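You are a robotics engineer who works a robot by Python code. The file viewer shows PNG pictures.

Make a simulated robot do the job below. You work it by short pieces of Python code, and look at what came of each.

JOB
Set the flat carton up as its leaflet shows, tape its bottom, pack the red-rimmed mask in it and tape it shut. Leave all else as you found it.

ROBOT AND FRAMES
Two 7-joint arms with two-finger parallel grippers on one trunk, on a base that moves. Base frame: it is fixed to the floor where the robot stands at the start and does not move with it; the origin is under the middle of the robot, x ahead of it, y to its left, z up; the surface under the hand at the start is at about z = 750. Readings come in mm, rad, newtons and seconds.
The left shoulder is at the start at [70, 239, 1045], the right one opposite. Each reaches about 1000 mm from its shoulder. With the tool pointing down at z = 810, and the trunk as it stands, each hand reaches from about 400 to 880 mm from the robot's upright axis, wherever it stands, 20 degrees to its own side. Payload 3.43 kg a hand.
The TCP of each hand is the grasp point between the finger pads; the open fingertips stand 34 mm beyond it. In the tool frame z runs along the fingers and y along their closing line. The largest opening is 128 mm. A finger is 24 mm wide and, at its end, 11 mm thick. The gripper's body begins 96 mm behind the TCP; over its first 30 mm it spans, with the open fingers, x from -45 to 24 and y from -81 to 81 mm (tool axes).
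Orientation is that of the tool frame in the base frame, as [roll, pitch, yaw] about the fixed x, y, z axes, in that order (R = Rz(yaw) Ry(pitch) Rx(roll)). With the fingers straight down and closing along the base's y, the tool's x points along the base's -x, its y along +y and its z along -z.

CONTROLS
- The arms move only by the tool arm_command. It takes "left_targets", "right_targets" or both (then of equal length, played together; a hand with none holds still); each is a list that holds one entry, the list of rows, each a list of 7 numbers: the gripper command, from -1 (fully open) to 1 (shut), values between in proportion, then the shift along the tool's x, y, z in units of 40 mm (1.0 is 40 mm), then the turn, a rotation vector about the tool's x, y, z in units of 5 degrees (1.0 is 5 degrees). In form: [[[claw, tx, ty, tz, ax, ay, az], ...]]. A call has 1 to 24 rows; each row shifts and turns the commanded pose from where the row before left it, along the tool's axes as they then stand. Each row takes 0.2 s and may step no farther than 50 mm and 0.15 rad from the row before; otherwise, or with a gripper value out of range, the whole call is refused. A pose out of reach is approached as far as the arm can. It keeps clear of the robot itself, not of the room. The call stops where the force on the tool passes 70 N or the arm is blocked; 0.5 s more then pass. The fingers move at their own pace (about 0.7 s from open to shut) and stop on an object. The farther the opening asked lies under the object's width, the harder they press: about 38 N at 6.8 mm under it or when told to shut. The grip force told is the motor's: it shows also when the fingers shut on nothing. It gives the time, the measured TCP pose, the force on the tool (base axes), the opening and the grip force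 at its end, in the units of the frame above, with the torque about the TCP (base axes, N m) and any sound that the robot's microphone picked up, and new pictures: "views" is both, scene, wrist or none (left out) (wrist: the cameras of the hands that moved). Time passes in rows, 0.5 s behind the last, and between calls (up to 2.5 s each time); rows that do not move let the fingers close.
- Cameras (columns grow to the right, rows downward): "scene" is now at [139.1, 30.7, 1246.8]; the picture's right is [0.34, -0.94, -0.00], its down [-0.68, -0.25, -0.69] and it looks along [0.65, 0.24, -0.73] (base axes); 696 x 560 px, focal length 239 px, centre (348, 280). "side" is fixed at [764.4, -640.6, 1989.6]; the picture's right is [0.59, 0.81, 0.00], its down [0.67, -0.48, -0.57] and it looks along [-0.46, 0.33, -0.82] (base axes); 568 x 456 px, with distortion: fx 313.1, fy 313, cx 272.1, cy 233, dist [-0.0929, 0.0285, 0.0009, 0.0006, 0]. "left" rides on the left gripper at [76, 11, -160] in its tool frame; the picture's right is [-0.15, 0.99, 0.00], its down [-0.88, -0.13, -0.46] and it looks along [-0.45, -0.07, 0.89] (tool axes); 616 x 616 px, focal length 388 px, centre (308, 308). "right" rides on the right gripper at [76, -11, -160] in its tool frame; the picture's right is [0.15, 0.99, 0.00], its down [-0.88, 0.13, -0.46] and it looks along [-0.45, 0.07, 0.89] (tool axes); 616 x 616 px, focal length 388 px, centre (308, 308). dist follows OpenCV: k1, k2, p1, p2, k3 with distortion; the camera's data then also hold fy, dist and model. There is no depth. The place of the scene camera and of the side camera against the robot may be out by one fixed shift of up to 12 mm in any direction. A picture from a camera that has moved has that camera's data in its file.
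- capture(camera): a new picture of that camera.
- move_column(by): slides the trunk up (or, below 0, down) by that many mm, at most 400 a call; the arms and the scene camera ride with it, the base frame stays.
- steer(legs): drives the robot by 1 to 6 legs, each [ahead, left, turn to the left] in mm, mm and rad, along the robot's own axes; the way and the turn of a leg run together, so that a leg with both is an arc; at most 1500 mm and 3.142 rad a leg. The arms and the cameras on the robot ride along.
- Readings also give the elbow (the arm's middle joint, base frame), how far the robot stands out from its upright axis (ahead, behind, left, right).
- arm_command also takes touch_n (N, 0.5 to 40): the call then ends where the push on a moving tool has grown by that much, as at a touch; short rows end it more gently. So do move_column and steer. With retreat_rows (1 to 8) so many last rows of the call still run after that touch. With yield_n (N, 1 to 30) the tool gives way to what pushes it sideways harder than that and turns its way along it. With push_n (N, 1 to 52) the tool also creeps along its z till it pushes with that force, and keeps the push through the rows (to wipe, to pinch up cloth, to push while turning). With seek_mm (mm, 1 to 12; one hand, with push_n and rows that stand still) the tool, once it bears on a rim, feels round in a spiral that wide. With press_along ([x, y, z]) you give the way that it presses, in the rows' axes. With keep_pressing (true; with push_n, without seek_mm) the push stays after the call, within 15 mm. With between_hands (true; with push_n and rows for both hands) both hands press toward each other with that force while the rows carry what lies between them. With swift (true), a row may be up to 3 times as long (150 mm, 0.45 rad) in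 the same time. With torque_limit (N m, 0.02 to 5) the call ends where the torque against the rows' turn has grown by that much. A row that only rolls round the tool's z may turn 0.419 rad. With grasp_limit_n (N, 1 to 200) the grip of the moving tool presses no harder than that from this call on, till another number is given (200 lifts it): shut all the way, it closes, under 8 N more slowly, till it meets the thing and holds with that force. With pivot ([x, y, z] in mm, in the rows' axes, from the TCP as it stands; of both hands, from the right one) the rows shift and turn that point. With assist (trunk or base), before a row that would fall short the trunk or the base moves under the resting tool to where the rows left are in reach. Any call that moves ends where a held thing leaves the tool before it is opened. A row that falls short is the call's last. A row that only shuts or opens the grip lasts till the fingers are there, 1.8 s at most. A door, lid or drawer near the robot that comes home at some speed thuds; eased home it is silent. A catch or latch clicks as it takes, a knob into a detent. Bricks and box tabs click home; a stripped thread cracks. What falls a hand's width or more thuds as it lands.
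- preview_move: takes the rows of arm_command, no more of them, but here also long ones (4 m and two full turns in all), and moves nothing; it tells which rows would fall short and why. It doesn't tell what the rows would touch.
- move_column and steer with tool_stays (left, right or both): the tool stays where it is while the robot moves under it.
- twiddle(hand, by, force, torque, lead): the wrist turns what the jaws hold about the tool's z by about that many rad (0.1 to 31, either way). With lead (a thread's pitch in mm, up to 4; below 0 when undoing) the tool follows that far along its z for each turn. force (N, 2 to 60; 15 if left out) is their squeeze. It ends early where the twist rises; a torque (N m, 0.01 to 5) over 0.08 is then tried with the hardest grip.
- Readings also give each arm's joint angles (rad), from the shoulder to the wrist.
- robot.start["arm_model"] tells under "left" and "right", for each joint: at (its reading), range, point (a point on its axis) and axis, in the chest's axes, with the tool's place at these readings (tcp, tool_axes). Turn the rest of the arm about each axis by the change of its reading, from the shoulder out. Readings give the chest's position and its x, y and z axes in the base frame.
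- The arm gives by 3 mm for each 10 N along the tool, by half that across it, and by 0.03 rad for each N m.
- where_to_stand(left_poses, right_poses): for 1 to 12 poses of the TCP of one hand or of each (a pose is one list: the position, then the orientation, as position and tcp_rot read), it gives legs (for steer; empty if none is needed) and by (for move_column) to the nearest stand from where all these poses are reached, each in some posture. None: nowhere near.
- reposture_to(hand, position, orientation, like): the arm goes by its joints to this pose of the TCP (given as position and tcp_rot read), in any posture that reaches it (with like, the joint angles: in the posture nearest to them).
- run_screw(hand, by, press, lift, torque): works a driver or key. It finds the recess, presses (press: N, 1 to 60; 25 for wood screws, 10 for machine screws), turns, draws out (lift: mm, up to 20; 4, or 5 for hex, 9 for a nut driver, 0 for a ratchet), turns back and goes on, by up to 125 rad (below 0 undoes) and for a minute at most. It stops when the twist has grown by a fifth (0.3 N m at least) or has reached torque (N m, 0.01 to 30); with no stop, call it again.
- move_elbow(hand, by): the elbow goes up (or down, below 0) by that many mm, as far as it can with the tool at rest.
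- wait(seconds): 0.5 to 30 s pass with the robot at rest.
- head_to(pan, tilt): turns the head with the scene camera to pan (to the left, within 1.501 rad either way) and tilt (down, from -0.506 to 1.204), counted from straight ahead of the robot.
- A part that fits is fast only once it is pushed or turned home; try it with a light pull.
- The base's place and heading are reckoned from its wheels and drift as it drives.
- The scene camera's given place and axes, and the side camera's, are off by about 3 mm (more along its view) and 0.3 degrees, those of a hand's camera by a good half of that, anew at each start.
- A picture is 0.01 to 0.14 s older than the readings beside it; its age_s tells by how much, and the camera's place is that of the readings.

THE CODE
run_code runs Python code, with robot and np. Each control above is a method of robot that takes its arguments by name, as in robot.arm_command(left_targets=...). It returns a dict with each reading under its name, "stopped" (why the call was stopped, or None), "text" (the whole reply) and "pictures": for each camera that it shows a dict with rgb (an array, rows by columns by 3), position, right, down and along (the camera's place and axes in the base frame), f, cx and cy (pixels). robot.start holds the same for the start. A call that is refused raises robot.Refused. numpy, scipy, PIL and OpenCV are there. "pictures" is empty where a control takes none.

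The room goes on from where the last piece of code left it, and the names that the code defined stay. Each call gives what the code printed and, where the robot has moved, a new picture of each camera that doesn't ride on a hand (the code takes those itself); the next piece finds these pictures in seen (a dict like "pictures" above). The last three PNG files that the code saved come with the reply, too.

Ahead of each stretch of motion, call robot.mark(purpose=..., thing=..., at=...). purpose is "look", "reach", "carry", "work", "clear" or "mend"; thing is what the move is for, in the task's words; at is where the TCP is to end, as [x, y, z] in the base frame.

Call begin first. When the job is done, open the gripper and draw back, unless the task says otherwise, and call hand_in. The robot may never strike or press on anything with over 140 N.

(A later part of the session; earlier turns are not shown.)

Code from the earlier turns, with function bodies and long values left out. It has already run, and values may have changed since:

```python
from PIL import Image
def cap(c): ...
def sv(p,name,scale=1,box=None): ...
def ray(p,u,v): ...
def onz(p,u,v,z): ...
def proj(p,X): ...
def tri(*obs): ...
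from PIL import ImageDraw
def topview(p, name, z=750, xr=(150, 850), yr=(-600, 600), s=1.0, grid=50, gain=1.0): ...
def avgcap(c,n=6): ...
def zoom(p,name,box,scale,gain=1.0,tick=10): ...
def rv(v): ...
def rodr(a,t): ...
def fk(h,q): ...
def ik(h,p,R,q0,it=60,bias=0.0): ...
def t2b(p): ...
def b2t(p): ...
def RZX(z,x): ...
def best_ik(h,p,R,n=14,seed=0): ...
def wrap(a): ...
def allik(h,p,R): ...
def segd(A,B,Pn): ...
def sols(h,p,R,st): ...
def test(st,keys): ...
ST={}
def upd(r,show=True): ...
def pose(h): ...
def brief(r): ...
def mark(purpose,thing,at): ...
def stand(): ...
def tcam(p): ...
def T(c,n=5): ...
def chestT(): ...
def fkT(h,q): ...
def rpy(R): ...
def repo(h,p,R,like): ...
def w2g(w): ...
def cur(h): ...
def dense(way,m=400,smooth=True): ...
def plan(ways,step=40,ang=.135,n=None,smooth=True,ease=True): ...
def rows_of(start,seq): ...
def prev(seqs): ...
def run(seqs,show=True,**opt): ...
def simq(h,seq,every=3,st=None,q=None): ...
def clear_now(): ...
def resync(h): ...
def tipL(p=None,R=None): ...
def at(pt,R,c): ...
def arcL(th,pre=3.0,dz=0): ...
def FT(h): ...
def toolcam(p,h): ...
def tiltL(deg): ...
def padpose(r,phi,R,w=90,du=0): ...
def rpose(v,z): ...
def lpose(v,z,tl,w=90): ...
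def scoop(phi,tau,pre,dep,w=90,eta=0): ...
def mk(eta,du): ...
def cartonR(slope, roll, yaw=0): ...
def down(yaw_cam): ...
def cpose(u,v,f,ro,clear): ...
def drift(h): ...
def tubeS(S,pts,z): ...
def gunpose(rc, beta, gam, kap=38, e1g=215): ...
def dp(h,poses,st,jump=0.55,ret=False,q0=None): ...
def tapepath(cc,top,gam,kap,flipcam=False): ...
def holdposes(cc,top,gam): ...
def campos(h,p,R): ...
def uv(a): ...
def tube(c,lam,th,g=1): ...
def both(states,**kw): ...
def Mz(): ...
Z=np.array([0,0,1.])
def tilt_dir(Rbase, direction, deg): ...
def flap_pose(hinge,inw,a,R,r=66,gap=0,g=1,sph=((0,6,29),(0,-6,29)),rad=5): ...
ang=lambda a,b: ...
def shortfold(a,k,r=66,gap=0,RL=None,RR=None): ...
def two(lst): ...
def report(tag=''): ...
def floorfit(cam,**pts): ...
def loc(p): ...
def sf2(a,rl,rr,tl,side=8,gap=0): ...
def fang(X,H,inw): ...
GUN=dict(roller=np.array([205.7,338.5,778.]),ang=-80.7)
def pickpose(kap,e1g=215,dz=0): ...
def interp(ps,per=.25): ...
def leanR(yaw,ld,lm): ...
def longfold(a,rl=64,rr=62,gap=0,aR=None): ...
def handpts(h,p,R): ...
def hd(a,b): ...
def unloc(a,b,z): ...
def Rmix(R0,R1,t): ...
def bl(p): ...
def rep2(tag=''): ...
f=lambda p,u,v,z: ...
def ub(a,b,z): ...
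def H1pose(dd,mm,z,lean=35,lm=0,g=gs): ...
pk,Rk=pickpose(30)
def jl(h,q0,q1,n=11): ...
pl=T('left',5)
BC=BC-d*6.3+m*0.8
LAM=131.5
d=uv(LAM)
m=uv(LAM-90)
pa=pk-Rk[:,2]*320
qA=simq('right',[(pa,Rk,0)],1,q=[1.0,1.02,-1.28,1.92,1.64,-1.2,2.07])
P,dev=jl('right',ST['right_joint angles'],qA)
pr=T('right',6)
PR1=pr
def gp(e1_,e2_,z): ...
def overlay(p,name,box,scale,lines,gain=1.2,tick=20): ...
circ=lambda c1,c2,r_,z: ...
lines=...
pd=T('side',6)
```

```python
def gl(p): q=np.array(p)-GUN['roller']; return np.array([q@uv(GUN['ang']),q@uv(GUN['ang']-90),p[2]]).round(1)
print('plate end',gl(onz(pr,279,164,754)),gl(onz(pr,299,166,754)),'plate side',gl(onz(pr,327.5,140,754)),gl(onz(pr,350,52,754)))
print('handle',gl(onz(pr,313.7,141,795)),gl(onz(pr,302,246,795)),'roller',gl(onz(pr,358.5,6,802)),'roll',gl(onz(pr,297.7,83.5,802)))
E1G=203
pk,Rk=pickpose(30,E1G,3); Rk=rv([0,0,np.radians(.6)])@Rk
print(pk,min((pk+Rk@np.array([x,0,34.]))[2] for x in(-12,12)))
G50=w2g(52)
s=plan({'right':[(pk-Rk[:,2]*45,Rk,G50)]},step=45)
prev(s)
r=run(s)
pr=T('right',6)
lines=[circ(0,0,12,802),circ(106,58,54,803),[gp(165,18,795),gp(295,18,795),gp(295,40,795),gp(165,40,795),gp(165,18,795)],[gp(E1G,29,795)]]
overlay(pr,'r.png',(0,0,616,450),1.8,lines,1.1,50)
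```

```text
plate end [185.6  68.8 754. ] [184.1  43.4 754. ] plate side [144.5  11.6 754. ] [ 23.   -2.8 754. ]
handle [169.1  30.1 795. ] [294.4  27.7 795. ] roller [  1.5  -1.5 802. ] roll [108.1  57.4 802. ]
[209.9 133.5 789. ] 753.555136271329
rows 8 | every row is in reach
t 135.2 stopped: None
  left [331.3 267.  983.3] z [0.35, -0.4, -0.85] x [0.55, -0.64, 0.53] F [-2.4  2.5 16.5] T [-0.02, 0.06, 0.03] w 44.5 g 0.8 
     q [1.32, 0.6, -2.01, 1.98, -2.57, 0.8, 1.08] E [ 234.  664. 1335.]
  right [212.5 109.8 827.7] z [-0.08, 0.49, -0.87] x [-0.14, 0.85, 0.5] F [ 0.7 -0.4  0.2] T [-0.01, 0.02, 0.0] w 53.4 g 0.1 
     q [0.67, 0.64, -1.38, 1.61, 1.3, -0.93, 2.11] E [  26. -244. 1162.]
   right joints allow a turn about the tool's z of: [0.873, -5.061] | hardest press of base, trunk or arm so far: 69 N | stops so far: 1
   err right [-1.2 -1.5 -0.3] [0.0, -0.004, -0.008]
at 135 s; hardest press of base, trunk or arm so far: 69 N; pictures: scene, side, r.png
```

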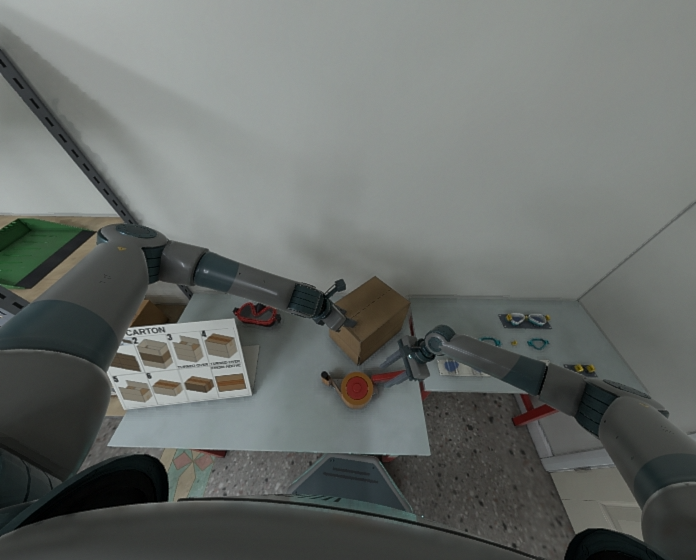

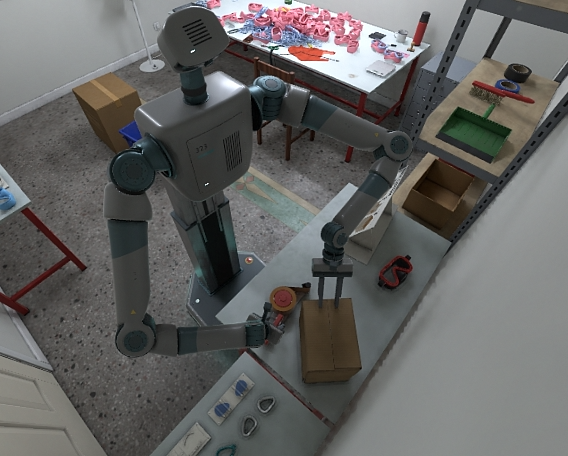

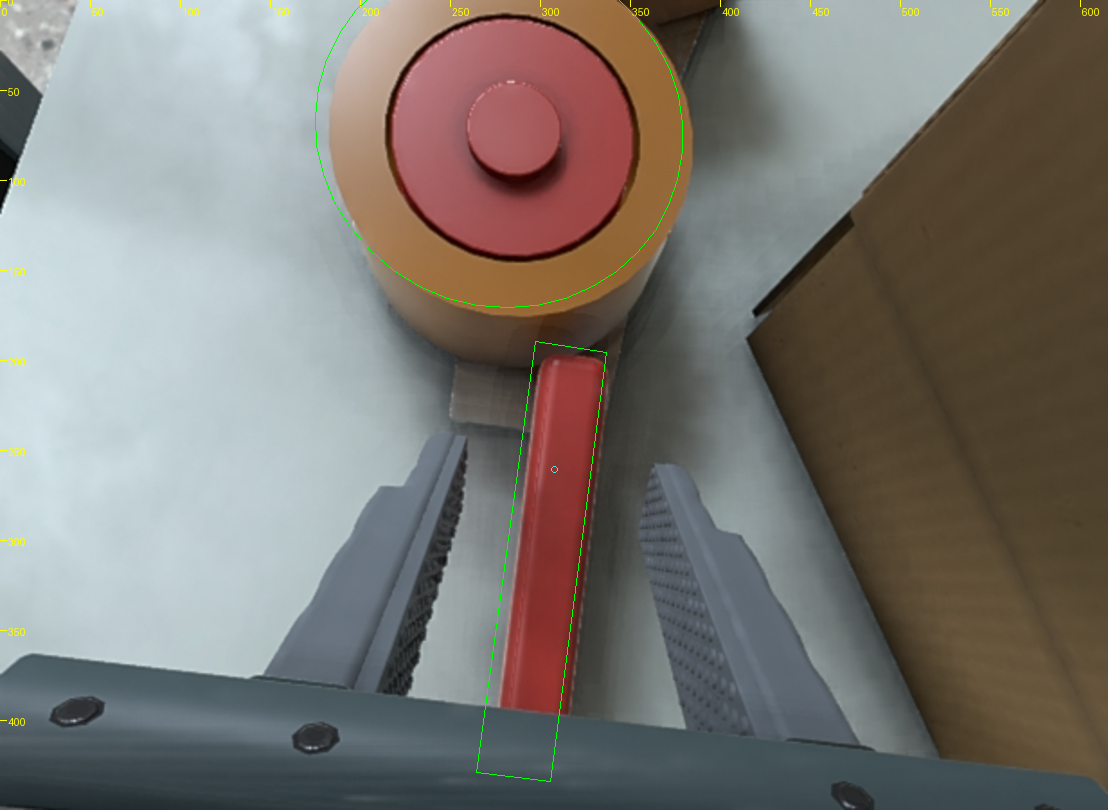

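```python
PR2=pr
s_=1.8
def t2(a_,b_): 
    o=tri([(PR1,*a_),(PR2,b_[0]/s_,b_[1]/s_)]) ; return o
for nm,a_,b_ in [('knob',(298.2,81.5),(514,128.5)),('core',(297.8,83.2),(513,138)),('handle front',(313.7,140.3),(572,357)),('plate corner',(279,164),(449,420))]:
    try: o=t2(a_,b_); print(nm,o, gl(o[0] if isinstance(o,tuple) else o))
    except Exception as e: print(e)
for z in (790,795):
    print(z,'handle L',gl(onz(pr,537/s_,375/s_,z)),gl(onz(pr,500/s_,705/s_,z)),'R',gl(onz(pr,605/s_,380/s_,z)),gl(onz(pr,570/s_,712/s_,z)))
print('tcp line',gl(pose('right')[0]),gl(pose('right')[0]+pose('right')[1][:,2]*45),pose('right')[1][:,0], np.degrees(np.arctan2(-pose('right')[1][1,0],-pose('right')[1][0,0])))
```

```text
ray() missing 1 required positional argument: 'v'
ray() missing 1 required positional argument: 'v'
ray() missing 1 required positional argument: 'v'
ray() missing 1 required positional argument: 'v'
790 handle L [173.6  38.  790. ] [275.5  35.7 790. ] R [171.9  16.8 790. ] [275.   14.3 790. ]
795 handle L [175.2  38.1 795. ] [274.6  35.8 795. ] R [173.5  17.4 795. ] [274.2  14.9 795. ]
tcp line [226.8  30.2 827.7] [204.3  30.1 788.7] [-0.1  0.9  0.5] -80.41379325679326
at 135 s; hardest press of base, trunk or arm so far: 69 N; pictures: none, as the robot has not moved
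```

```python
for nm,a_,b_ in [('knob',(298.2,81.5),(514,128.5)),('core',(297.8,83.2),(513,138)),('handle front',(313.7,140.3),(572,357)),('plate corner',(279,164),(449,420))]:
    X,e_=tri((PR1,*a_),(PR2,b_[0]/s_,b_[1]/s_)); print(nm,gl(X),np.round(e_,1))
# where do the finger pads lie in the picture compared with the model?
p,R=pose('right'); w=ST['right_gripper_width']/2
print('model inner tip corners',[np.round(proj(pr,p+R@np.array([12,sg*w,34.]))*s_) for sg in(-1,1)],'seen (467,435) (653,464)')
```

```text
knob [ 70.   58.8 748.4] [0.5 0.5]
core [ 62.6  59.8 732.3] [0. 0.]
handle front [168.6  29.3 796.1] [1. 1.]
plate corner [180.5  68.8 741.3] [0.8 0.8]
model inner tip corners [array([462., 438.]), array([645., 465.])] seen (467,435) (653,464)
at 135 s; hardest press of base, trunk or arm so far: 69 N; pictures: none, as the robot has not moved
```

```python
e2v=uv(GUN['ang']-90); e1v=uv(GUN['ang'])
pk2=pk-e2v*1.0; Rk2=rv([0,0,np.radians(1.0)])@Rk
s=plan({'right':[(pk2,Rk2,w2g(44))]},n=3)
s['right']+= [(pk2,Rk2,w2g(44)),(pk2,Rk2,1.0),(pk2,Rk2,1.0)]
r=run(s,grasp_limit_n=200)
PK=(pose('right')[0].copy(),pose('right')[1].copy()); PKc=(pk2,Rk2)
pr=T('right',6); PR3=pr
overlay(pr,'r.png',(0,0,616,450),1.8,lines,1.1,50)
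ps=T('scene',6); PS3=ps; overlay(ps,'s1.png',(310,340,440,420),8,lines,1.2,10)
pd=T('side',6); PD3=pd; overlay(pd,'s2.png',(255,270,325,350),11,lines,1.5,10)
```

```text
t 137.2 stopped: None
  left [331.4 267.  983.3] z [0.35, -0.4, -0.85] x [0.55, -0.64, 0.53] F [-2.9  2.  17.4] T [-0.04, 0.04, 0.03] w 44.5 g 0.3 
     q [1.32, 0.6, -2.01, 1.98, -2.57, 0.8, 1.08] E [ 234.  664. 1335.]
  right [209.4 133.2 787.3] z [-0.09, 0.49, -0.87] x [-0.16, 0.85, 0.5] F [ 1.  -0.6  0.4] T [0.07, -0.14, -0.09] w 21.5 g 38.3 
     q [0.64, 0.55, -1.39, 1.49, 1.28, -0.89, 2.05] E [  25. -209. 1136.]
   right joints allow a turn about the tool's z of: [1.047, -5.061] | hardest press of base, trunk or arm so far: 69 N | stops so far: 1
   err right [-1.4 -0.4 -1.7] [-0.002, -0.002, -0.006]
at 137 s; hardest press of base, trunk or arm so far: 69 N; pictures: scene, side, r.png, s1.png, s2.png
```

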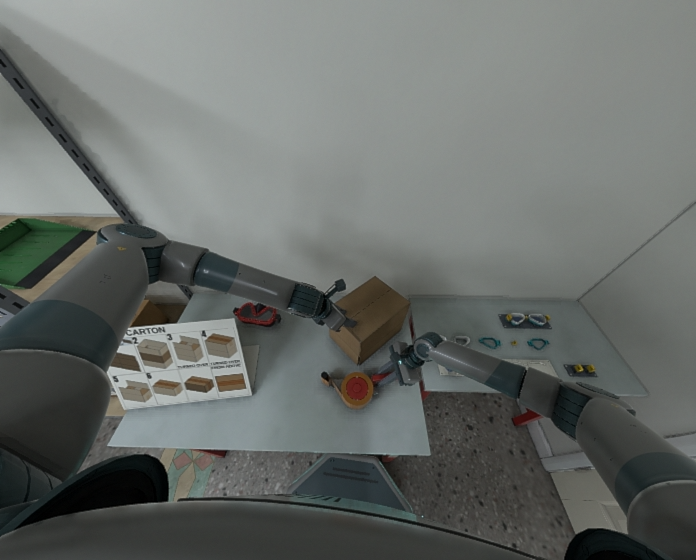

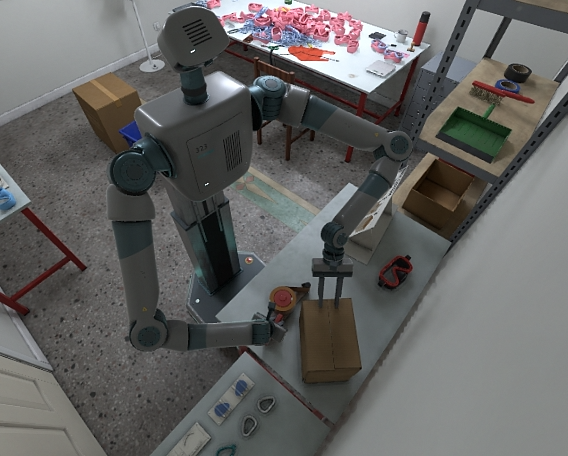

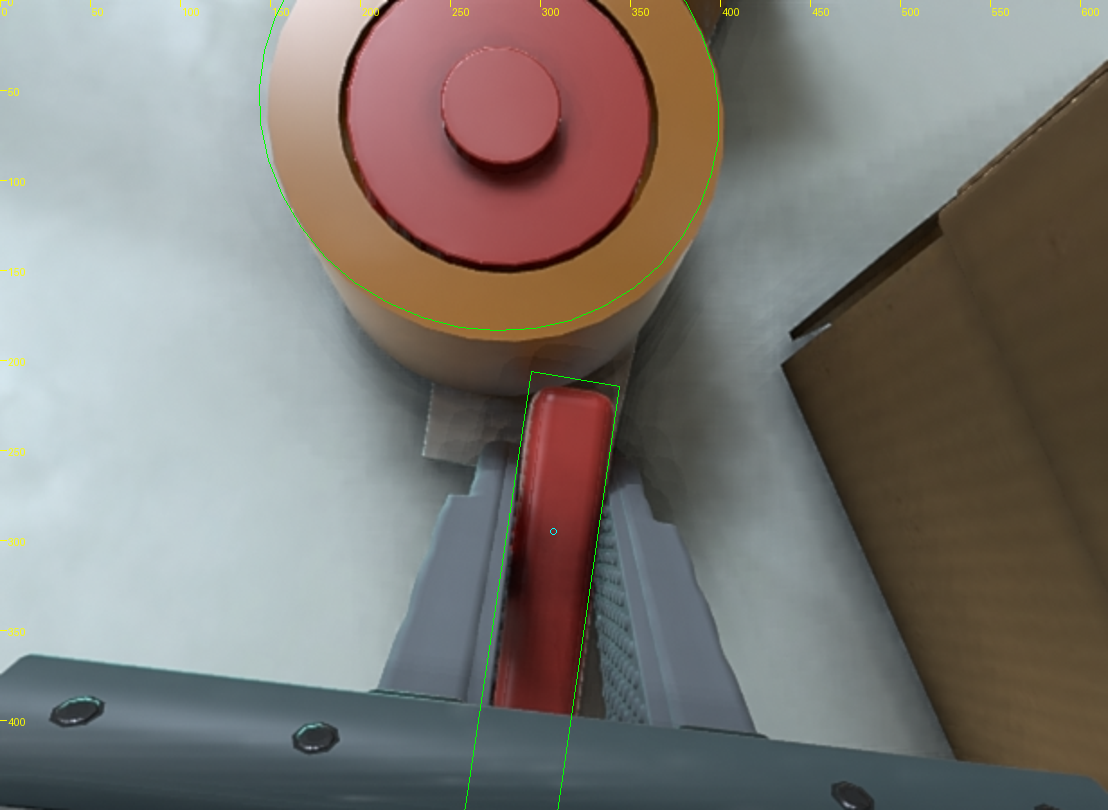

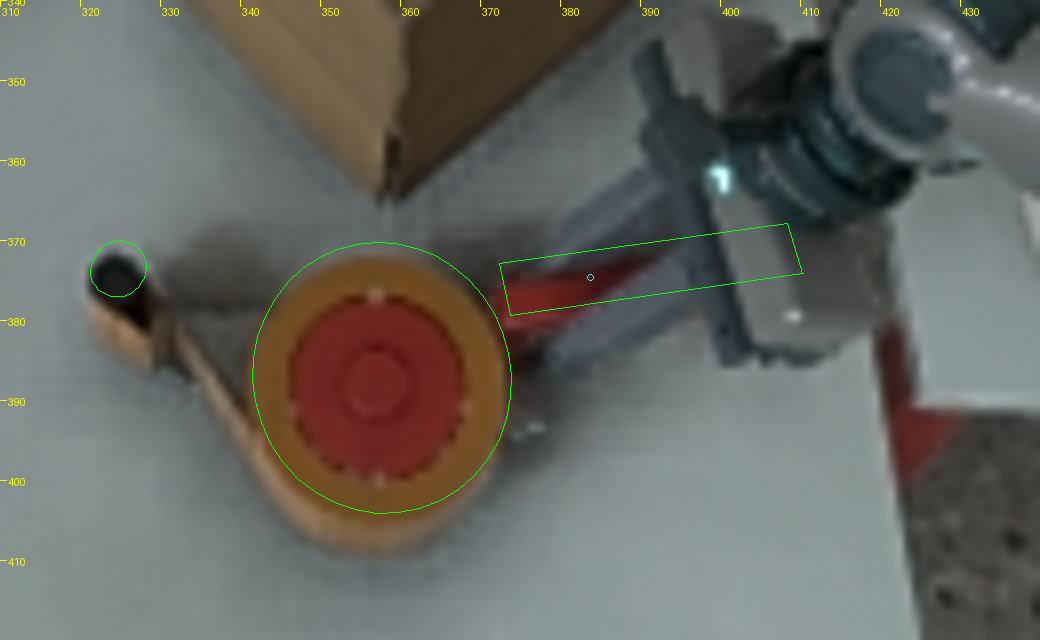

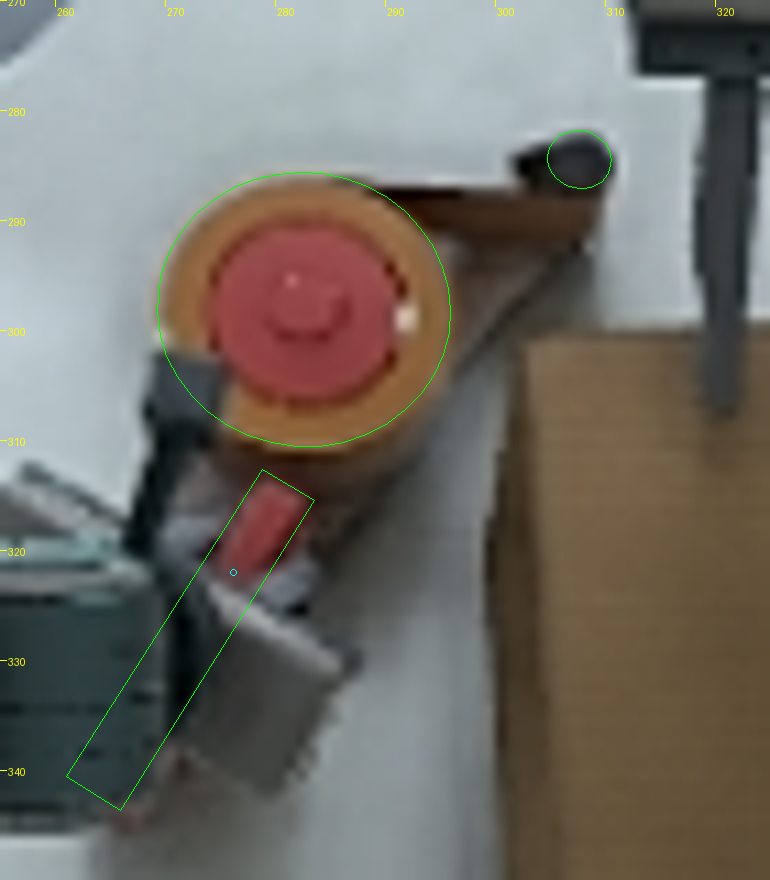

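```python
p,R=PK
ang_=np.degrees(np.arctan2(-R[1,0],-R[0,0])); print(ang_)
E1=uv(ang_);E2=uv(ang_-90)
ROL0=p-E1*202.3-E2*29.0; ROL0[2]=778; print(ROL0,gl(ROL0))
GT={'R':R.T@np.c_[E1,E2,-Z],'p':R.T@(ROL0-p)}
def tool_of(rc,Rg): Rt=Rg@GT['R'].T; return np.array(rc,float)-Rt@GT['p'],Rt
def gun_of(p,R): return p+R@GT['p'],R@GT['R']
def Rgun(beta,yaw=0,roll=0):
    b=np.radians(beta); Rg=np.c_[np.cos(b)*d+np.sin(b)*Z,-np.sin(b)*d+np.cos(b)*Z,m]
    return rv(Z*np.radians(yaw))@rv(d*np.radians(roll))@Rg
def GP(dd,mm,z,beta,yaw=0,roll=0): return (*tool_of(ub(dd,mm,z),Rgun(beta,yaw,roll)),1.0)
th=np.linspace(0,2*np.pi,24,endpoint=False)
GPTS=np.array([(12*np.cos(t),12*np.sin(t),n_) for t in th[::2] for n_ in(-24,0,24)]+[(12,26,-24),(12,26,24)]+[(107+54*np.cos(t),58+54*np.sin(t),n_) for t in th for n_ in(-25,24)]+[(a_,b_,28) for a_ in np.linspace(20,185,8) for b_ in(0,70) if not(a_<60 and b_>30)]+[(a_,b_,n_) for a_ in np.linspace(168,296,5) for b_ in(18,40) for n_ in(-17,13)],float)
def gunpts(p,R): o,Rg=gun_of(p,R); return o+GPTS@Rg.T
def boxdist(P,top=950):
    q=np.c_[(P-BC)@d,(P-BC)@m,P[:,2]-(750+top)/2]; e=np.abs(q)-np.array([123,88,(top-750)/2])
    return (np.linalg.norm(np.maximum(e,0),axis=1)+np.minimum(e.max(1),0)).min()
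def leftpts(pl_=None,q=None):
    t,R,pts=fkT('left',ST['left_joint angles'] if q is None else q); p,R=pose('left') if pl_ is None else pl_[:2]
    return handpts('left',p,R),pts
def chk(seq,lseq=None,top=950,every=1):
    for i,(p,R,g) in enumerate(seq):
        if i%every and i!=len(seq)-1: continue
        Gp=gunpts(p,R);Hp=handpts('right',p,R);A_=np.r_[Gp,Hp];Lp,pts=leftpts(None if lseq is None else lseq[i])
        dl=np.linalg.norm(A_[:,None]-Lp[None],axis=-1).min(); da=segd(pts[3],pts[5],A_)[0]-52
        print(i,'roller',np.round(gun_of(p,R)[0]),'box gun %.0f hand %.0f | left %.0f arm %.0f | umax %.0f zmin %.0f'%(boxdist(Gp,top),boxdist(Hp,top),dl,da,A_[:,0].max(),A_[:,2].min()))
pS=GP(-152,0,900,88,2)
def Gw(rc,R): return (np.array(rc,float)-R@GT['p'],R,1.0)
R0=cur('right')[1]; p0=cur('right')[0]
ways=[(p0+Z*35-uv(0)*6,R0,1.0),Gw((200,190,850),Rmix(R0,pS[1],.15)),Gw((300,30,890),Rmix(R0,pS[1],.5)),Gw((430,-15,905),Rmix(R0,pS[1],.85)),GP(-172,-35,903,86,2),pS]
s=plan({'right':ways},step=40,ang=.12)
chk(s['right']); prev(s); simq('right',s['right'],3)
```

```text
-79.38246922555777
[200.7 337.4 778. ] [  0.3   5.2 778. ]
0 roller [197. 338. 800.] box gun 37 hand 37 | left 122 arm 229 | umax 308 zmin 771
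1 roller [189. 326. 828.] box gun 39 hand 43 | left 117 arm 219 | umax 308 zmin 799
2 roller [188. 289. 837.] box gun 42 hand 60 | left 140 arm 241 | umax 315 zmin 807
3 roller [191. 251. 842.] box gun 47 hand 79 | left 151 arm 267 | umax 324 zmin 810
4 roller [196. 212. 845.] box gun 44 hand 98 | left 150 arm 295 | umax 335 zmin 813
5 roller [201. 181. 852.] box gun 50 hand 114 | left 155 arm 303 | umax 347 zmin 819
6 roller [208. 155. 859.] box gun 61 hand 125 | left 161 arm 310 | umax 359 zmin 825
7 roller [219. 129. 865.] box gun 68 hand 121 | left 169 arm 319 | umax 373 zmin 832
8 roller [233. 104. 871.] box gun 72 hand 115 | left 178 arm 330 | umax 391 zmin 840
9 roller [250.  81. 877.] box gun 74 hand 111 | left 186 arm 341 | umax 416 zmin 849
10 roller [267.  60. 882.] box gun 74 hand 109 | left 196 arm 353 | umax 439 zmin 857
11 roller [285.  43. 887.] box gun 71 hand 111 | left 204 arm 365 | umax 460 zmin 862
12 roller [301.  29. 890.] box gun 66 hand 115 | left 212 arm 375 | umax 476 zmin 866
13 roller [316.  18. 892.] box gun 60 hand 119 | left 220 arm 382 | umax 487 zmin 868
14 roller [333.   9. 895.] box gun 53 hand 125 | left 227 arm 380 | umax 498 zmin 872
15 roller [351.   2. 898.] box gun 46 hand 132 | left 233 arm 379 | umax 508 zmin 877
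16 roller [370.  -5. 901.] box gun 36 hand 140 | left 240 arm 377 | umax 517 zmin 881
17 roller [389. -10. 904.] box gun 27 hand 147 | left 246 arm 376 | umax 524 zmin 885
18 roller [408. -13. 905.] box gun 27 hand 153 | left 253 arm 374 | umax 528 zmin 889
19 roller [426. -15. 905.] box gun 35 hand 157 | left 260 arm 373 | umax 528 zmin 890
20 roller [444. -12. 904.] box gun 41 hand 156 | left 264 arm 364 | umax 542 zmin 890
21 roller [460.   1. 904.] box gun 41 hand 151 | left 258 arm 343 | umax 556 zmin 890
22 roller [479.  20. 903.] box gun 38 hand 144 | left 232 arm 318 | umax 571 zmin 891
23 roller [496.  52. 902.] box gun 25 hand 136 | left 208 arm 294 | umax 587 zmin 890
24 roller [504.  71. 900.] box gun 16 hand 132 | left 199 arm 286 | umax 596 zmin 888
rows 25 | every row is in reach
   0 [207. 134. 808.] [0.64, 0.57, -1.37, 1.55, 1.27, -0.93, 2.09] m0.92 E [  26. -220. 1141.] W [ 229.   18. 1013.] cl316 
   3 [229.  51. 866.] [0.76, 0.75, -1.42, 1.71, 1.28, -0.93, 1.94] m0.81 E [  23. -285. 1201.] W [ 234.  -51. 1078.] cl376 
   6 [277. -31. 908.] [0.77, 0.86, -1.28, 1.71, 1.27, -0.99, 1.59] m0.80 E [   2. -319. 1229.] W [ 255. -119. 1126.] cl404 
   9 [343. -80. 963.] [0.86, 0.91, -1.25, 1.68, 1.26, -0.96, 1.24] m0.83 E [   8. -334. 1260.] W [ 285. -159. 1177.] cl435 
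   12 [ 402.  -99. 1013.] [0.95, 0.93, -1.26, 1.64, 1.27, -0.86, 0.92] m0.87 E [  20. -339. 1284.] W [ 310. -178. 1215.] cl459 
   15 [ 442.  -92. 1055.] [1.01, 0.92, -1.28, 1.63, 1.26, -0.74, 0.62] m0.88 E [  29. -339. 1297.] W [ 321. -180. 1237.] cl472 
   18 [ 474.  -73. 1089.] [1.05, 0.91, -1.3, 1.61, 1.32, -0.59, 0.27] m0.91 E [  39. -335. 1303.] W [ 332. -177. 1246.] cl478 
   21 [ 488.  -29. 1104.] [1.05, 0.87, -1.33, 1.61, 1.34, -0.44, -0.06] m0.91 E [  50. -325. 1296.] W [ 335. -154. 1235.] cl471 
   24 [ 512.   49. 1103.] [1.1, 0.73, -1.42, 1.55, 1.28, -0.35, -0.1] m0.97 E [  94. -285. 1289.] W [ 361.  -89. 1221.] cl464
at 137 s; hardest press of base, trunk or arm so far: 69 N; pictures: scene, side
```

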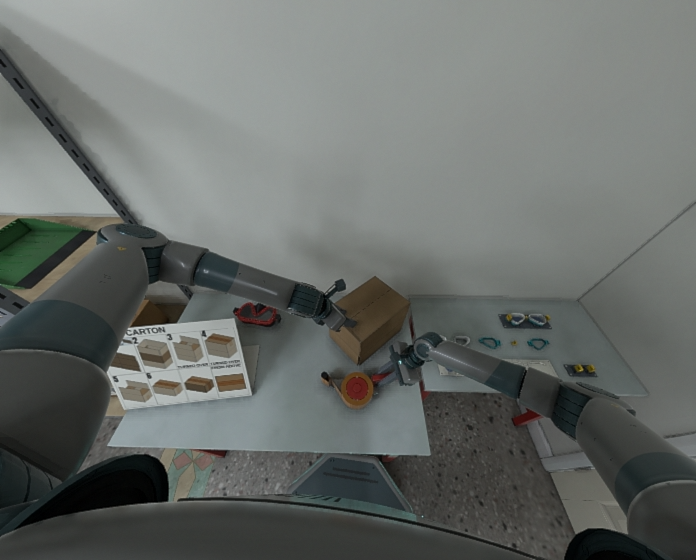

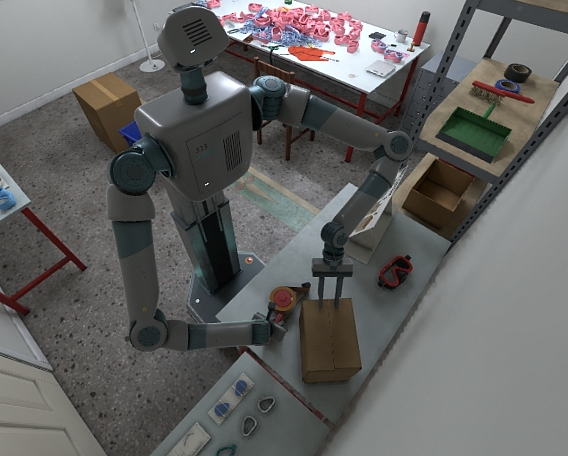

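```python
p,R=PK; ROL0=gp(1.5,2.5,778); GT={'R':R.T@np.c_[E1,E2,-Z],'p':R.T@(ROL0-p)}; print(GT)
pS=GP(-148,0,897,83,2)
ways=[(p0+Z*35-uv(0)*6,R0,1.0),Gw((198,190,850),Rmix(R0,pS[1],.15)),Gw((295,25,890),Rmix(R0,pS[1],.5)),Gw((425,-22,902),Rmix(R0,pS[1],.85)),GP(-168,-42,899,82,2),pS]
sT=plan({'right':ways},step=40,ang=.12); print(len(sT['right']))
mark('carry','tape gun',pS[0])
r=run({'right':sT['right'][:2]})
pr=T('right',3)
def gunlines(p,R):
    o,Rg=gun_of(p,R); g_=lambda a_,b_,n_: o+Rg@np.array([a_,b_,n_],float)
    c_=lambda c1,c2,r_,n_:[g_(c1+r_*np.cos(t),c2+r_*np.sin(t),n_) for t in np.linspace(0,2*np.pi,40)]
    return [c_(0,0,12,-24),c_(0,0,12,24),c_(106,58,54,-25),[g_(166,21,-17),g_(295,21,-17),g_(295,43,-17),g_(166,43,-17),g_(166,21,-17)],[g_(12,25.3,-24),g_(12,25.3,24)]]
def slip(pr):
    im=np.concatenate([np.asarray(PR3['rgb'],float)[:420,130:430],np.asarray(pr['rgb'],float)[:420,130:430]],1); Image.fromarray(np.clip(im,0,255).astype(np.uint8)).resize((1200,840)).save('slip.png')
slip(pr)
```

```text
{'R': array([[-0.9,  0. , -0.5],
       [ 0. , -1. , -0. ],
       [-0.5, -0. ,  0.9]]), 'p': array([169.7,  31.5, 108.2])}
26
t 138.4 stopped: None
  left [331.4 267.1 983.3] z [0.35, -0.4, -0.85] x [0.55, -0.64, 0.53] F [-2.3  3.2 16.8] T [-0.05, 0.01, -0.03] w 44.5 g 0.1 
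     q [1.32, 0.6, -2.01, 1.98, -2.57, 0.8, 1.08] E [ 234.  664. 1335.]
  right [207.4 122.3 838.2] z [-0.07, 0.47, -0.88] x [-0.22, 0.85, 0.47] F [-0.1  0.   0.3] T [0.0, 0.02, 0.05] w 0.0 g 29.4 
     q [0.69, 0.63, -1.4, 1.67, 1.22, -0.95, 2.14] E [  26. -239. 1163.]
   right joints allow a turn about the tool's z of: [0.873, -5.236] | hardest press of base, trunk or arm so far: 69 N | stops so far: 1
   err right [ 0.2 -1.9 -2.5] [-0.006, 0.0, -0.006]
at 138 s; hardest press of base, trunk or arm so far: 69 N; pictures: scene, side, slip.png
```

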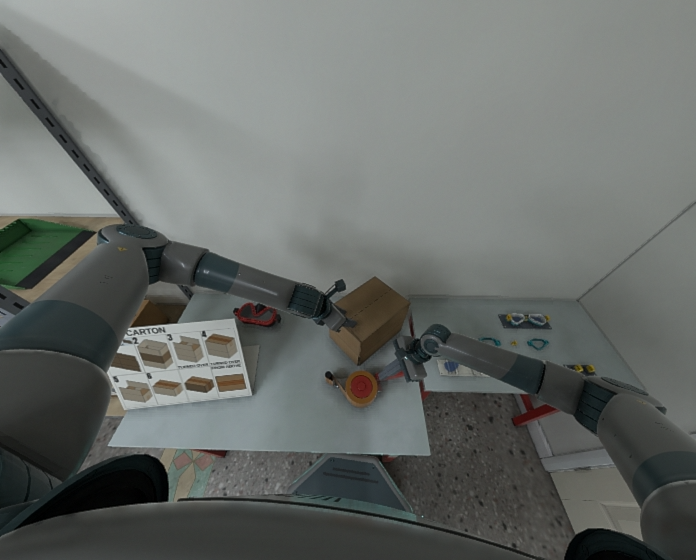

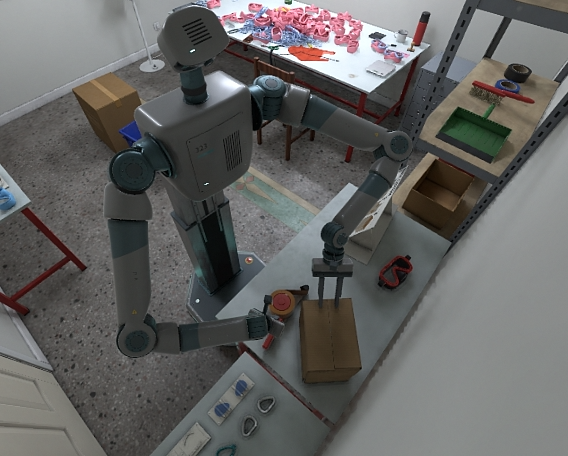

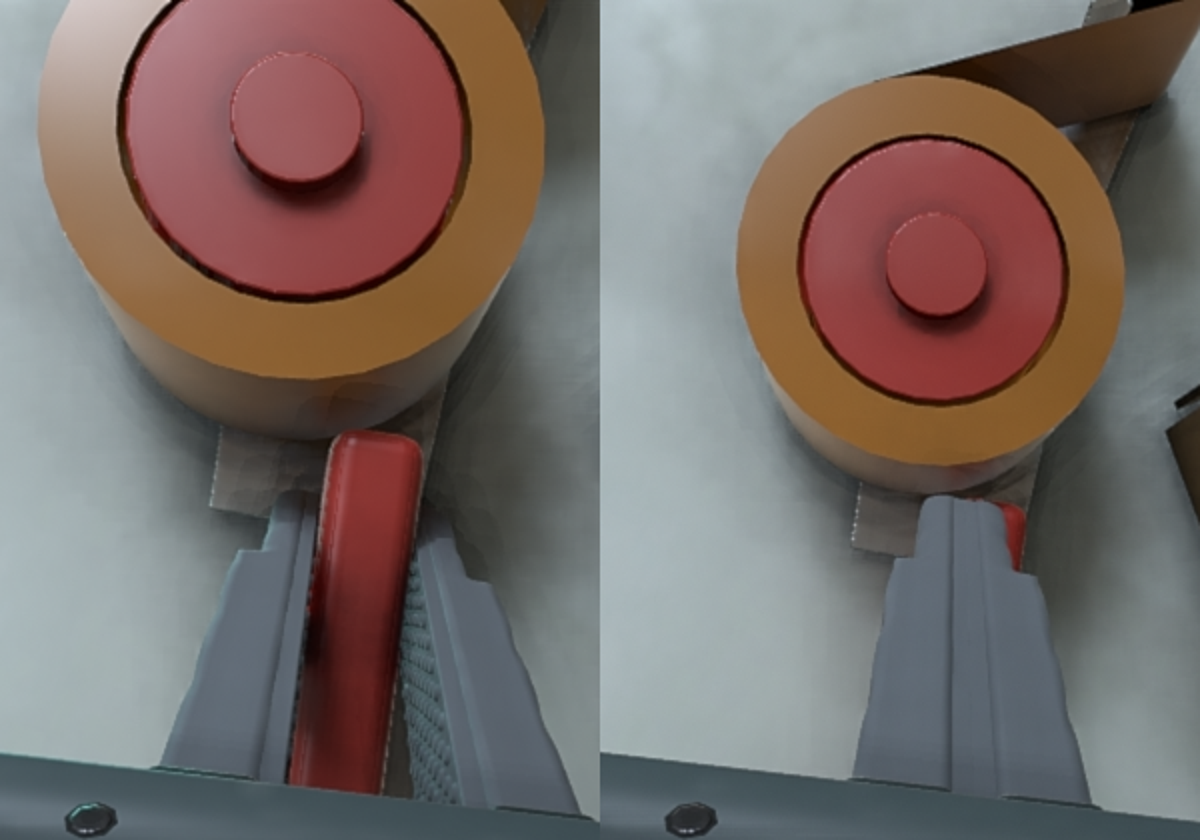

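```python
print(r['text'])
print([x[2] for x in sT['right'][:3]]); print(rows_of(PKc,sT['right'][:2]))
pr=T('right',6); PR4=pr
overlay(pr,'r.png',(100,0,516,400),2.4,lines,1.1,50)
ps=T('scene',8); overlay(ps,'s1.png',(310,340,440,420),8,[],1.3,10)
pd=T('side',8); overlay(pd,'s2.png',(250,275,325,360),11,[],1.5,10)
```

```text
clock: 138.4
left_position: [534.8, -233.2, 983.3]
left_tcp_rot: [-3.137, -0.564, -0.641]
left_contact_force: [-3.0, 2.6, 16.8]
left_torque: [-0.05, 0.0, -0.03]
left_gripper_width: 44.5
left_finger_force: 0.1
left_joint angles: [1.318, 0.595, -2.007, 1.983, -2.574, 0.801, 1.077]
left_elbow: [351.1, 131.6, 1335.2]
right_position: [446.6, -402.2, 838.2]
right_tcp_rot: [3.096, -0.49, 2.05]
right_contact_force: [-0.1, 0.0, 0.3]
right_torque: [0.0, 0.02, 0.05]
right_gripper_width: 0.0
right_finger_force: 29.4
right_joint angles: [0.688, 0.628, -1.396, 1.669, 1.218, -0.953, 2.143]
right_elbow: [351.0, -795.5, 1162.7]
right joints allow a turn about the tool's z of: [0.873, -5.236]
trunk travel left (down, up): [-921.0, 19.0]
robot x, y, heading: [-13.0, -377.4, 0.131]
stands out: [603.0, 299.0, 535.0, 543.0]
chest position: [-8.4, -373.5, 1441.2]
chest axes: [[0.9914, 0.131, -0.002], [-0.131, 0.9914, -0.0002], [0.002, 0.0004, 1.0]]
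head pan, tilt: [0.122, 0.85]
hardest press of base, trunk or arm so far: 69 N
stops so far: 1
[np.float64(1.0), np.float64(1.0), np.float64(1.0)]
[[1.0, 0.2529060837730668, -0.09415783330694735, -0.4017823051329527, 3.141861700114855e-16, 8.689436986009375e-16, 4.770832022195276e-16], [1.0, 0.20728946926081288, -0.04035162443590351, -0.8257241290349799, -0.1626242159904554, -0.3067194374761004, -0.6951332202456499]]
at 138 s; hardest press of base, trunk or arm so far: 69 N; pictures: r.png, s1.png, s2.png
```

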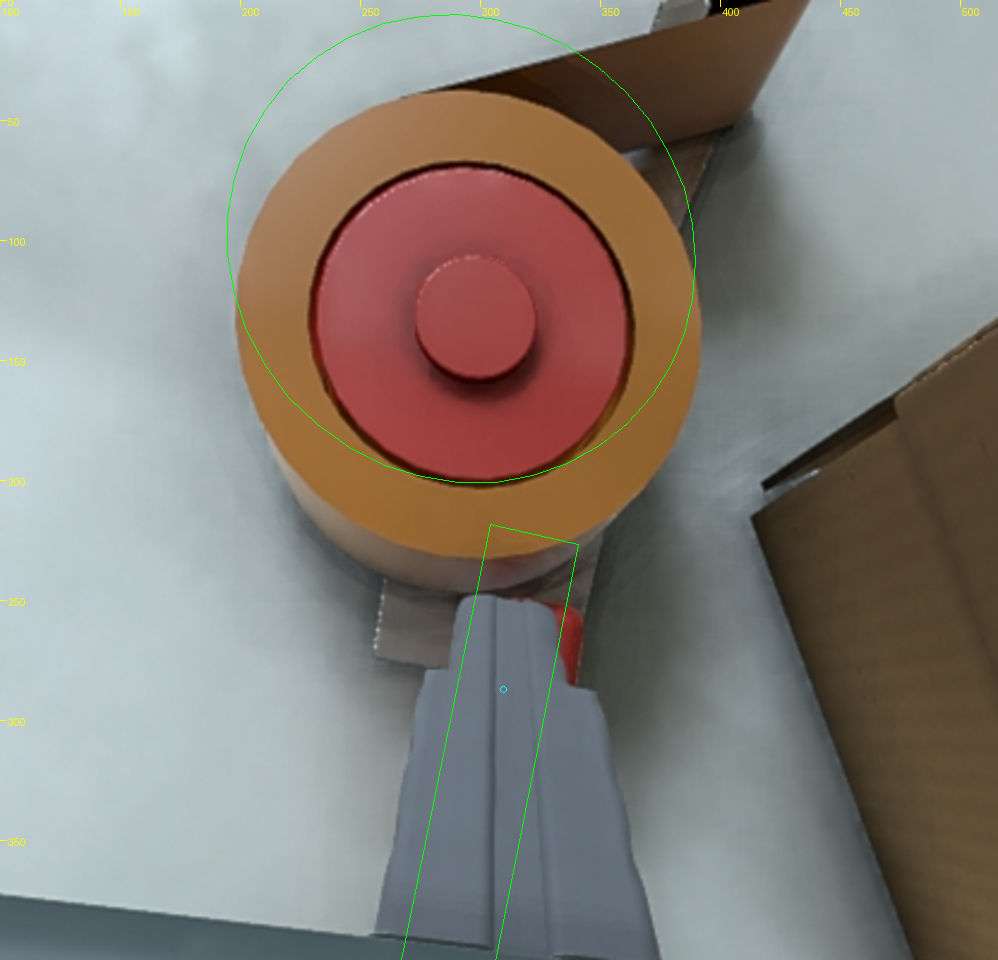

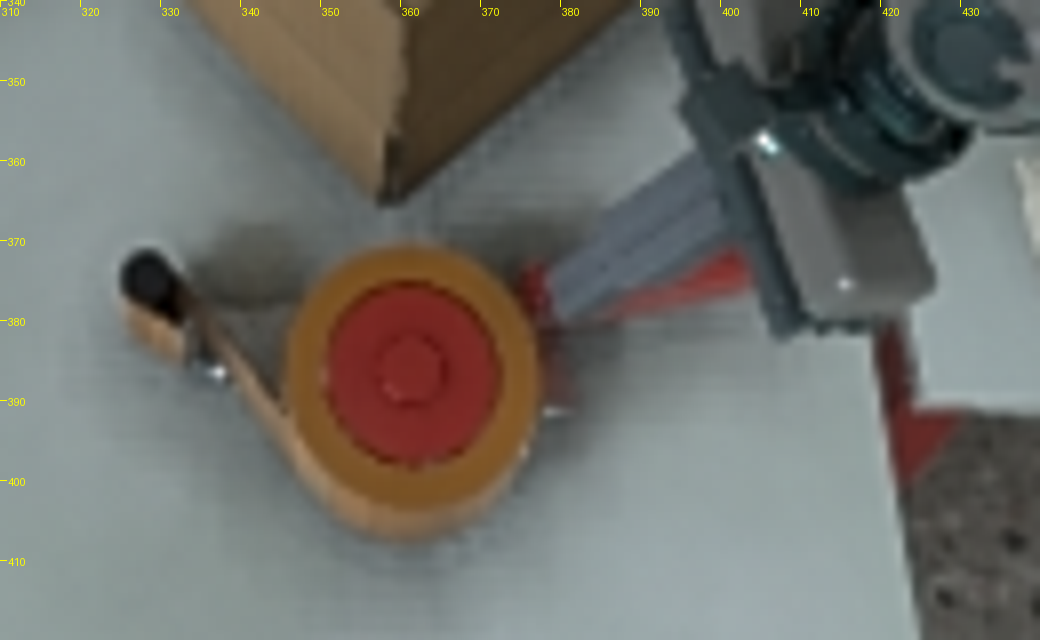

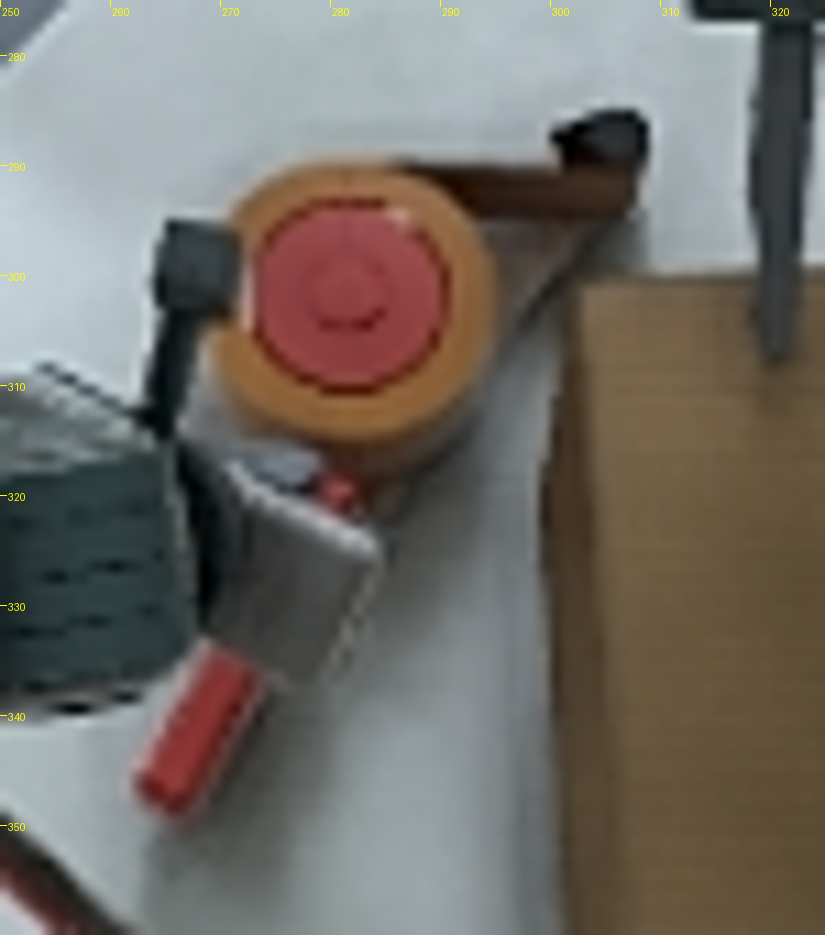

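```python
def mkGT(kap,e1g,zg,e2g=32):
    k=np.radians(kap); e1=np.array([1.,0,0]);e2=np.array([0,-1.,0]); R=RZX(-np.cos(k)*Z-np.sin(k)*e1,-e1)
    p=e1*e1g+e2*e2g+Z*(zg-778); return {'R':R.T@np.c_[e1,e2,-Z],'p':R.T@(-p)}
GT0=GT
KS=[(-135,895,86),(-135,950,84),(-110,962,78),(-60,962,70),(0,962,60),(60,962,52),(120,962,44),(134,940,42),(134,900,42),(136,898,54),(140,895,66)]
for kap in (45,55,65):
    GT=mkGT(kap,195,784); print('kappa',kap)
    for q0 in ([1.1,0.73,-1.42,1.55,1.28,-0.75,-0.1],):
        simq('right',[GP(a_,0,z_,b_) for a_,z_,b_ in KS],1,q=q0)
GT=GT0
pl=T('left',6); zoom(pl,'l.png',(440,140,616,400),4,1.4,20)
```

```text
kappa 45
   0 [ 500.   66. 1092.] [1.12, 0.66, -1.36, 1.6, 1.04, -0.73, 0.15] m0.92 E [ 117. -261. 1290.] W [ 368.  -36. 1258.] cl465 
   1 [ 496.   71. 1147.] [1.2, 0.68, -1.36, 1.69, 1.02, -0.82, 0.22] m0.82 E [ 123. -268. 1319.] W [ 359.  -26. 1313.] cl494 
   2 [ 466.  105. 1159.] [1.21, 0.65, -1.39, 1.85, 0.8, -0.94, 0.41] m0.66 E [ 130. -261. 1319.] W [ 318.   21. 1323.] cl494 
   3 [ 414.  163. 1156.] [1.2, 0.56, -1.47, 2.03, 0.52, -1.16, 0.62] m0.48 E [ 151. -227. 1306.] W [ 252.   96. 1313.] cl481 
   4 [ 353.  233. 1147.] [1.12, 0.37, -1.53, 2.15, 0.25, -1.51, 0.68] m0.36 E [ 173. -152. 1262.] W [ 172.  185. 1291.] cl437 
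   5 [ 296.  297. 1135.] [1.04, 0.16, -1.62, 2.16, 0.06, -1.78, 0.66] m0.23 E [ 178.  -63. 1223.] W [ 103.  263. 1267.] cl398 
   6 [ 241.  359. 1120.] [0.95, -0.05, -1.74, 2.08, -0.13, -1.98, 0.6] m0.03 E [ 161.   28. 1189.] W [  37.  338. 1236.] cl364 
   7 [ 228.  374. 1094.] [0.92, -0.09, -1.81, 2.01, -0.18, -1.97, 0.62] m0.03 E [ 151.   45. 1177.] W [  21.  356. 1206.] cl352 
   8 [ 228.  374. 1054.] [0.88, -0.08, -1.86, 1.94, -0.22, -1.9, 0.67] m0.10 E [ 139.   39. 1162.] W [  21.  356. 1166.] cl337 
   9 [ 250.  349. 1075.] [0.92, 0.04, -1.73, 2.06, -0.07, -1.79, 0.73] m0.22 E [ 152.  -11. 1176.] W [  60.  312. 1210.] cl351 
   10 [ 273.  323. 1086.] [0.94, 0.17, -1.59, 2.12, 0.1, -1.62, 0.78] m0.39 E [ 154.  -67. 1187.] W [ 103.  263. 1239.] cl362 
kappa 55
   0 [ 500.   66. 1092.] [1.19, 0.6, -1.38, 1.55, 1.11, -0.93, 0.13] m0.97 E [ 141. -241. 1308.] W [ 390.  -14. 1285.] cl483 
   1 [ 496.   71. 1147.] [1.26, 0.61, -1.38, 1.63, 1.11, -1.02, 0.2] m0.88 E [ 147. -247. 1337.] W [ 381.   -3. 1340.] cl512 
   2 [ 466.  105. 1159.] [1.27, 0.59, -1.4, 1.8, 0.92, -1.13, 0.38] m0.72 E [ 154. -238. 1337.] W [ 338.   46. 1348.] cl512 
   3 [ 414.  163. 1156.] [1.26, 0.49, -1.47, 1.98, 0.67, -1.33, 0.59] m0.53 E [ 174. -201. 1324.] W [ 269.  123. 1338.] cl499 
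   4 [ 353.  233. 1147.] [1.24, 0.29, -1.59, 2.09, 0.46, -1.63, 0.76] m0.38 E [ 202. -122. 1305.] W [ 187.  216. 1314.] cl462 
   5 [ 296.  297. 1135.] [1.22, 0.06, -1.72, 2.09, 0.34, -1.88, 0.86] m0.13 E [ 215.  -27. 1288.] W [ 116.  296. 1288.] cl408 
   6 [ 241.  359. 1120.] [1.36, -0.24, -1.98, 2.0, 0.49, -1.98, 1.16] m0.02 E [ 222.   98. 1343.] W [  48.  374. 1255.] cl373 
   7 [ 228.  374. 1094.] [1.37, -0.33, -2.09, 1.93, 0.53, -1.96, 1.25] m0.05 E [ 213.  134. 1346.] W [  32.  392. 1224.] cl355 
   8 [ 228.  374. 1054.] [1.31, -0.33, -2.16, 1.87, 0.47, -1.92, 1.27] m0.07 E [ 206.  136. 1320.] W [  32.  392. 1184.] cl335 
   9 [ 250.  349. 1075.] [1.39, -0.17, -2.06, 1.99, 0.51, -1.75, 1.3] m0.23 E [ 230.   69. 1349.] W [  73.  345. 1231.] cl363 
   10 [ 273.  323. 1086.] [1.44, 0.0, -1.99, 2.06, 0.55, -1.53, 1.31] m0.40 E [ 238.   -5. 1370.] W [ 119.  292. 1263.] cl395 
kappa 65
   0 [ 500.   66. 1092.] [1.24, 0.52, -1.4, 1.46, 1.17, -1.12, 0.11] m0.89 E [ 165. -215. 1322.] W [ 416.   11. 1305.] cl497 
   1 [ 496.   71. 1147.] [1.32, 0.54, -1.39, 1.54, 1.18, -1.2, 0.17] m0.81 E [ 170. -220. 1352.] W [ 406.   22. 1360.] cl527 
   2 [ 466.  105. 1159.] [1.32, 0.51, -1.41, 1.71, 1.02, -1.3, 0.34] m0.71 E [ 176. -210. 1352.] W [ 361.   73. 1369.] cl527 
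   3 [ 414.  163. 1156.] [1.31, 0.41, -1.46, 1.89, 0.81, -1.48, 0.57] m0.53 E [ 193. -171. 1339.] W [ 291.  152. 1357.] cl514 
   4 [ 353.  233. 1147.] [1.28, 0.21, -1.57, 2.0, 0.62, -1.75, 0.76] m0.26 E [ 216.  -91. 1320.] W [ 207.  247. 1332.] cl446 
   5 [ 296.  297. 1135.] [1.25, -0.01, -1.68, 2.0, 0.52, -1.97, 0.88] m0.04 E [ 221.    3. 1302.] W [ 134.  329. 1304.] cl390 
   6 [ 241.  359. 1120.] [1.44, -0.31, -1.98, 1.89, 0.76, -1.96, 1.24] m0.05 E [ 221.  129. 1378.] W [  64.  408. 1269.] cl354 
   7 [ 228.  374. 1094.] [1.39, -0.38, -2.04, 1.83, 0.74, -1.97, 1.26] m0.02 E [ 209.  154. 1357.] W [  48.  427. 1237.] cl334 
   8 [ 228.  374. 1054.] [1.27, -0.36, -2.07, 1.77, 0.61, -1.97, 1.2] m0.03 E [ 199.  146. 1311.] W [  48.  427. 1197.] cl312 
   9 [ 250.  349. 1075.] [1.36, -0.2, -1.96, 1.9, 0.68, -1.81, 1.22] m0.20 E [ 225.   81. 1340.] W [  92.  377. 1248.] cl342 
   10 [ 273.  323. 1086.] [1.41, -0.03, -1.88, 1.97, 0.75, -1.6, 1.19] m0.38 E [ 237.    8. 1361.] W [ 141.  322. 1282.] cl377
at 138 s; hardest press of base, trunk or arm so far: 69 N; pictures: l.png
```

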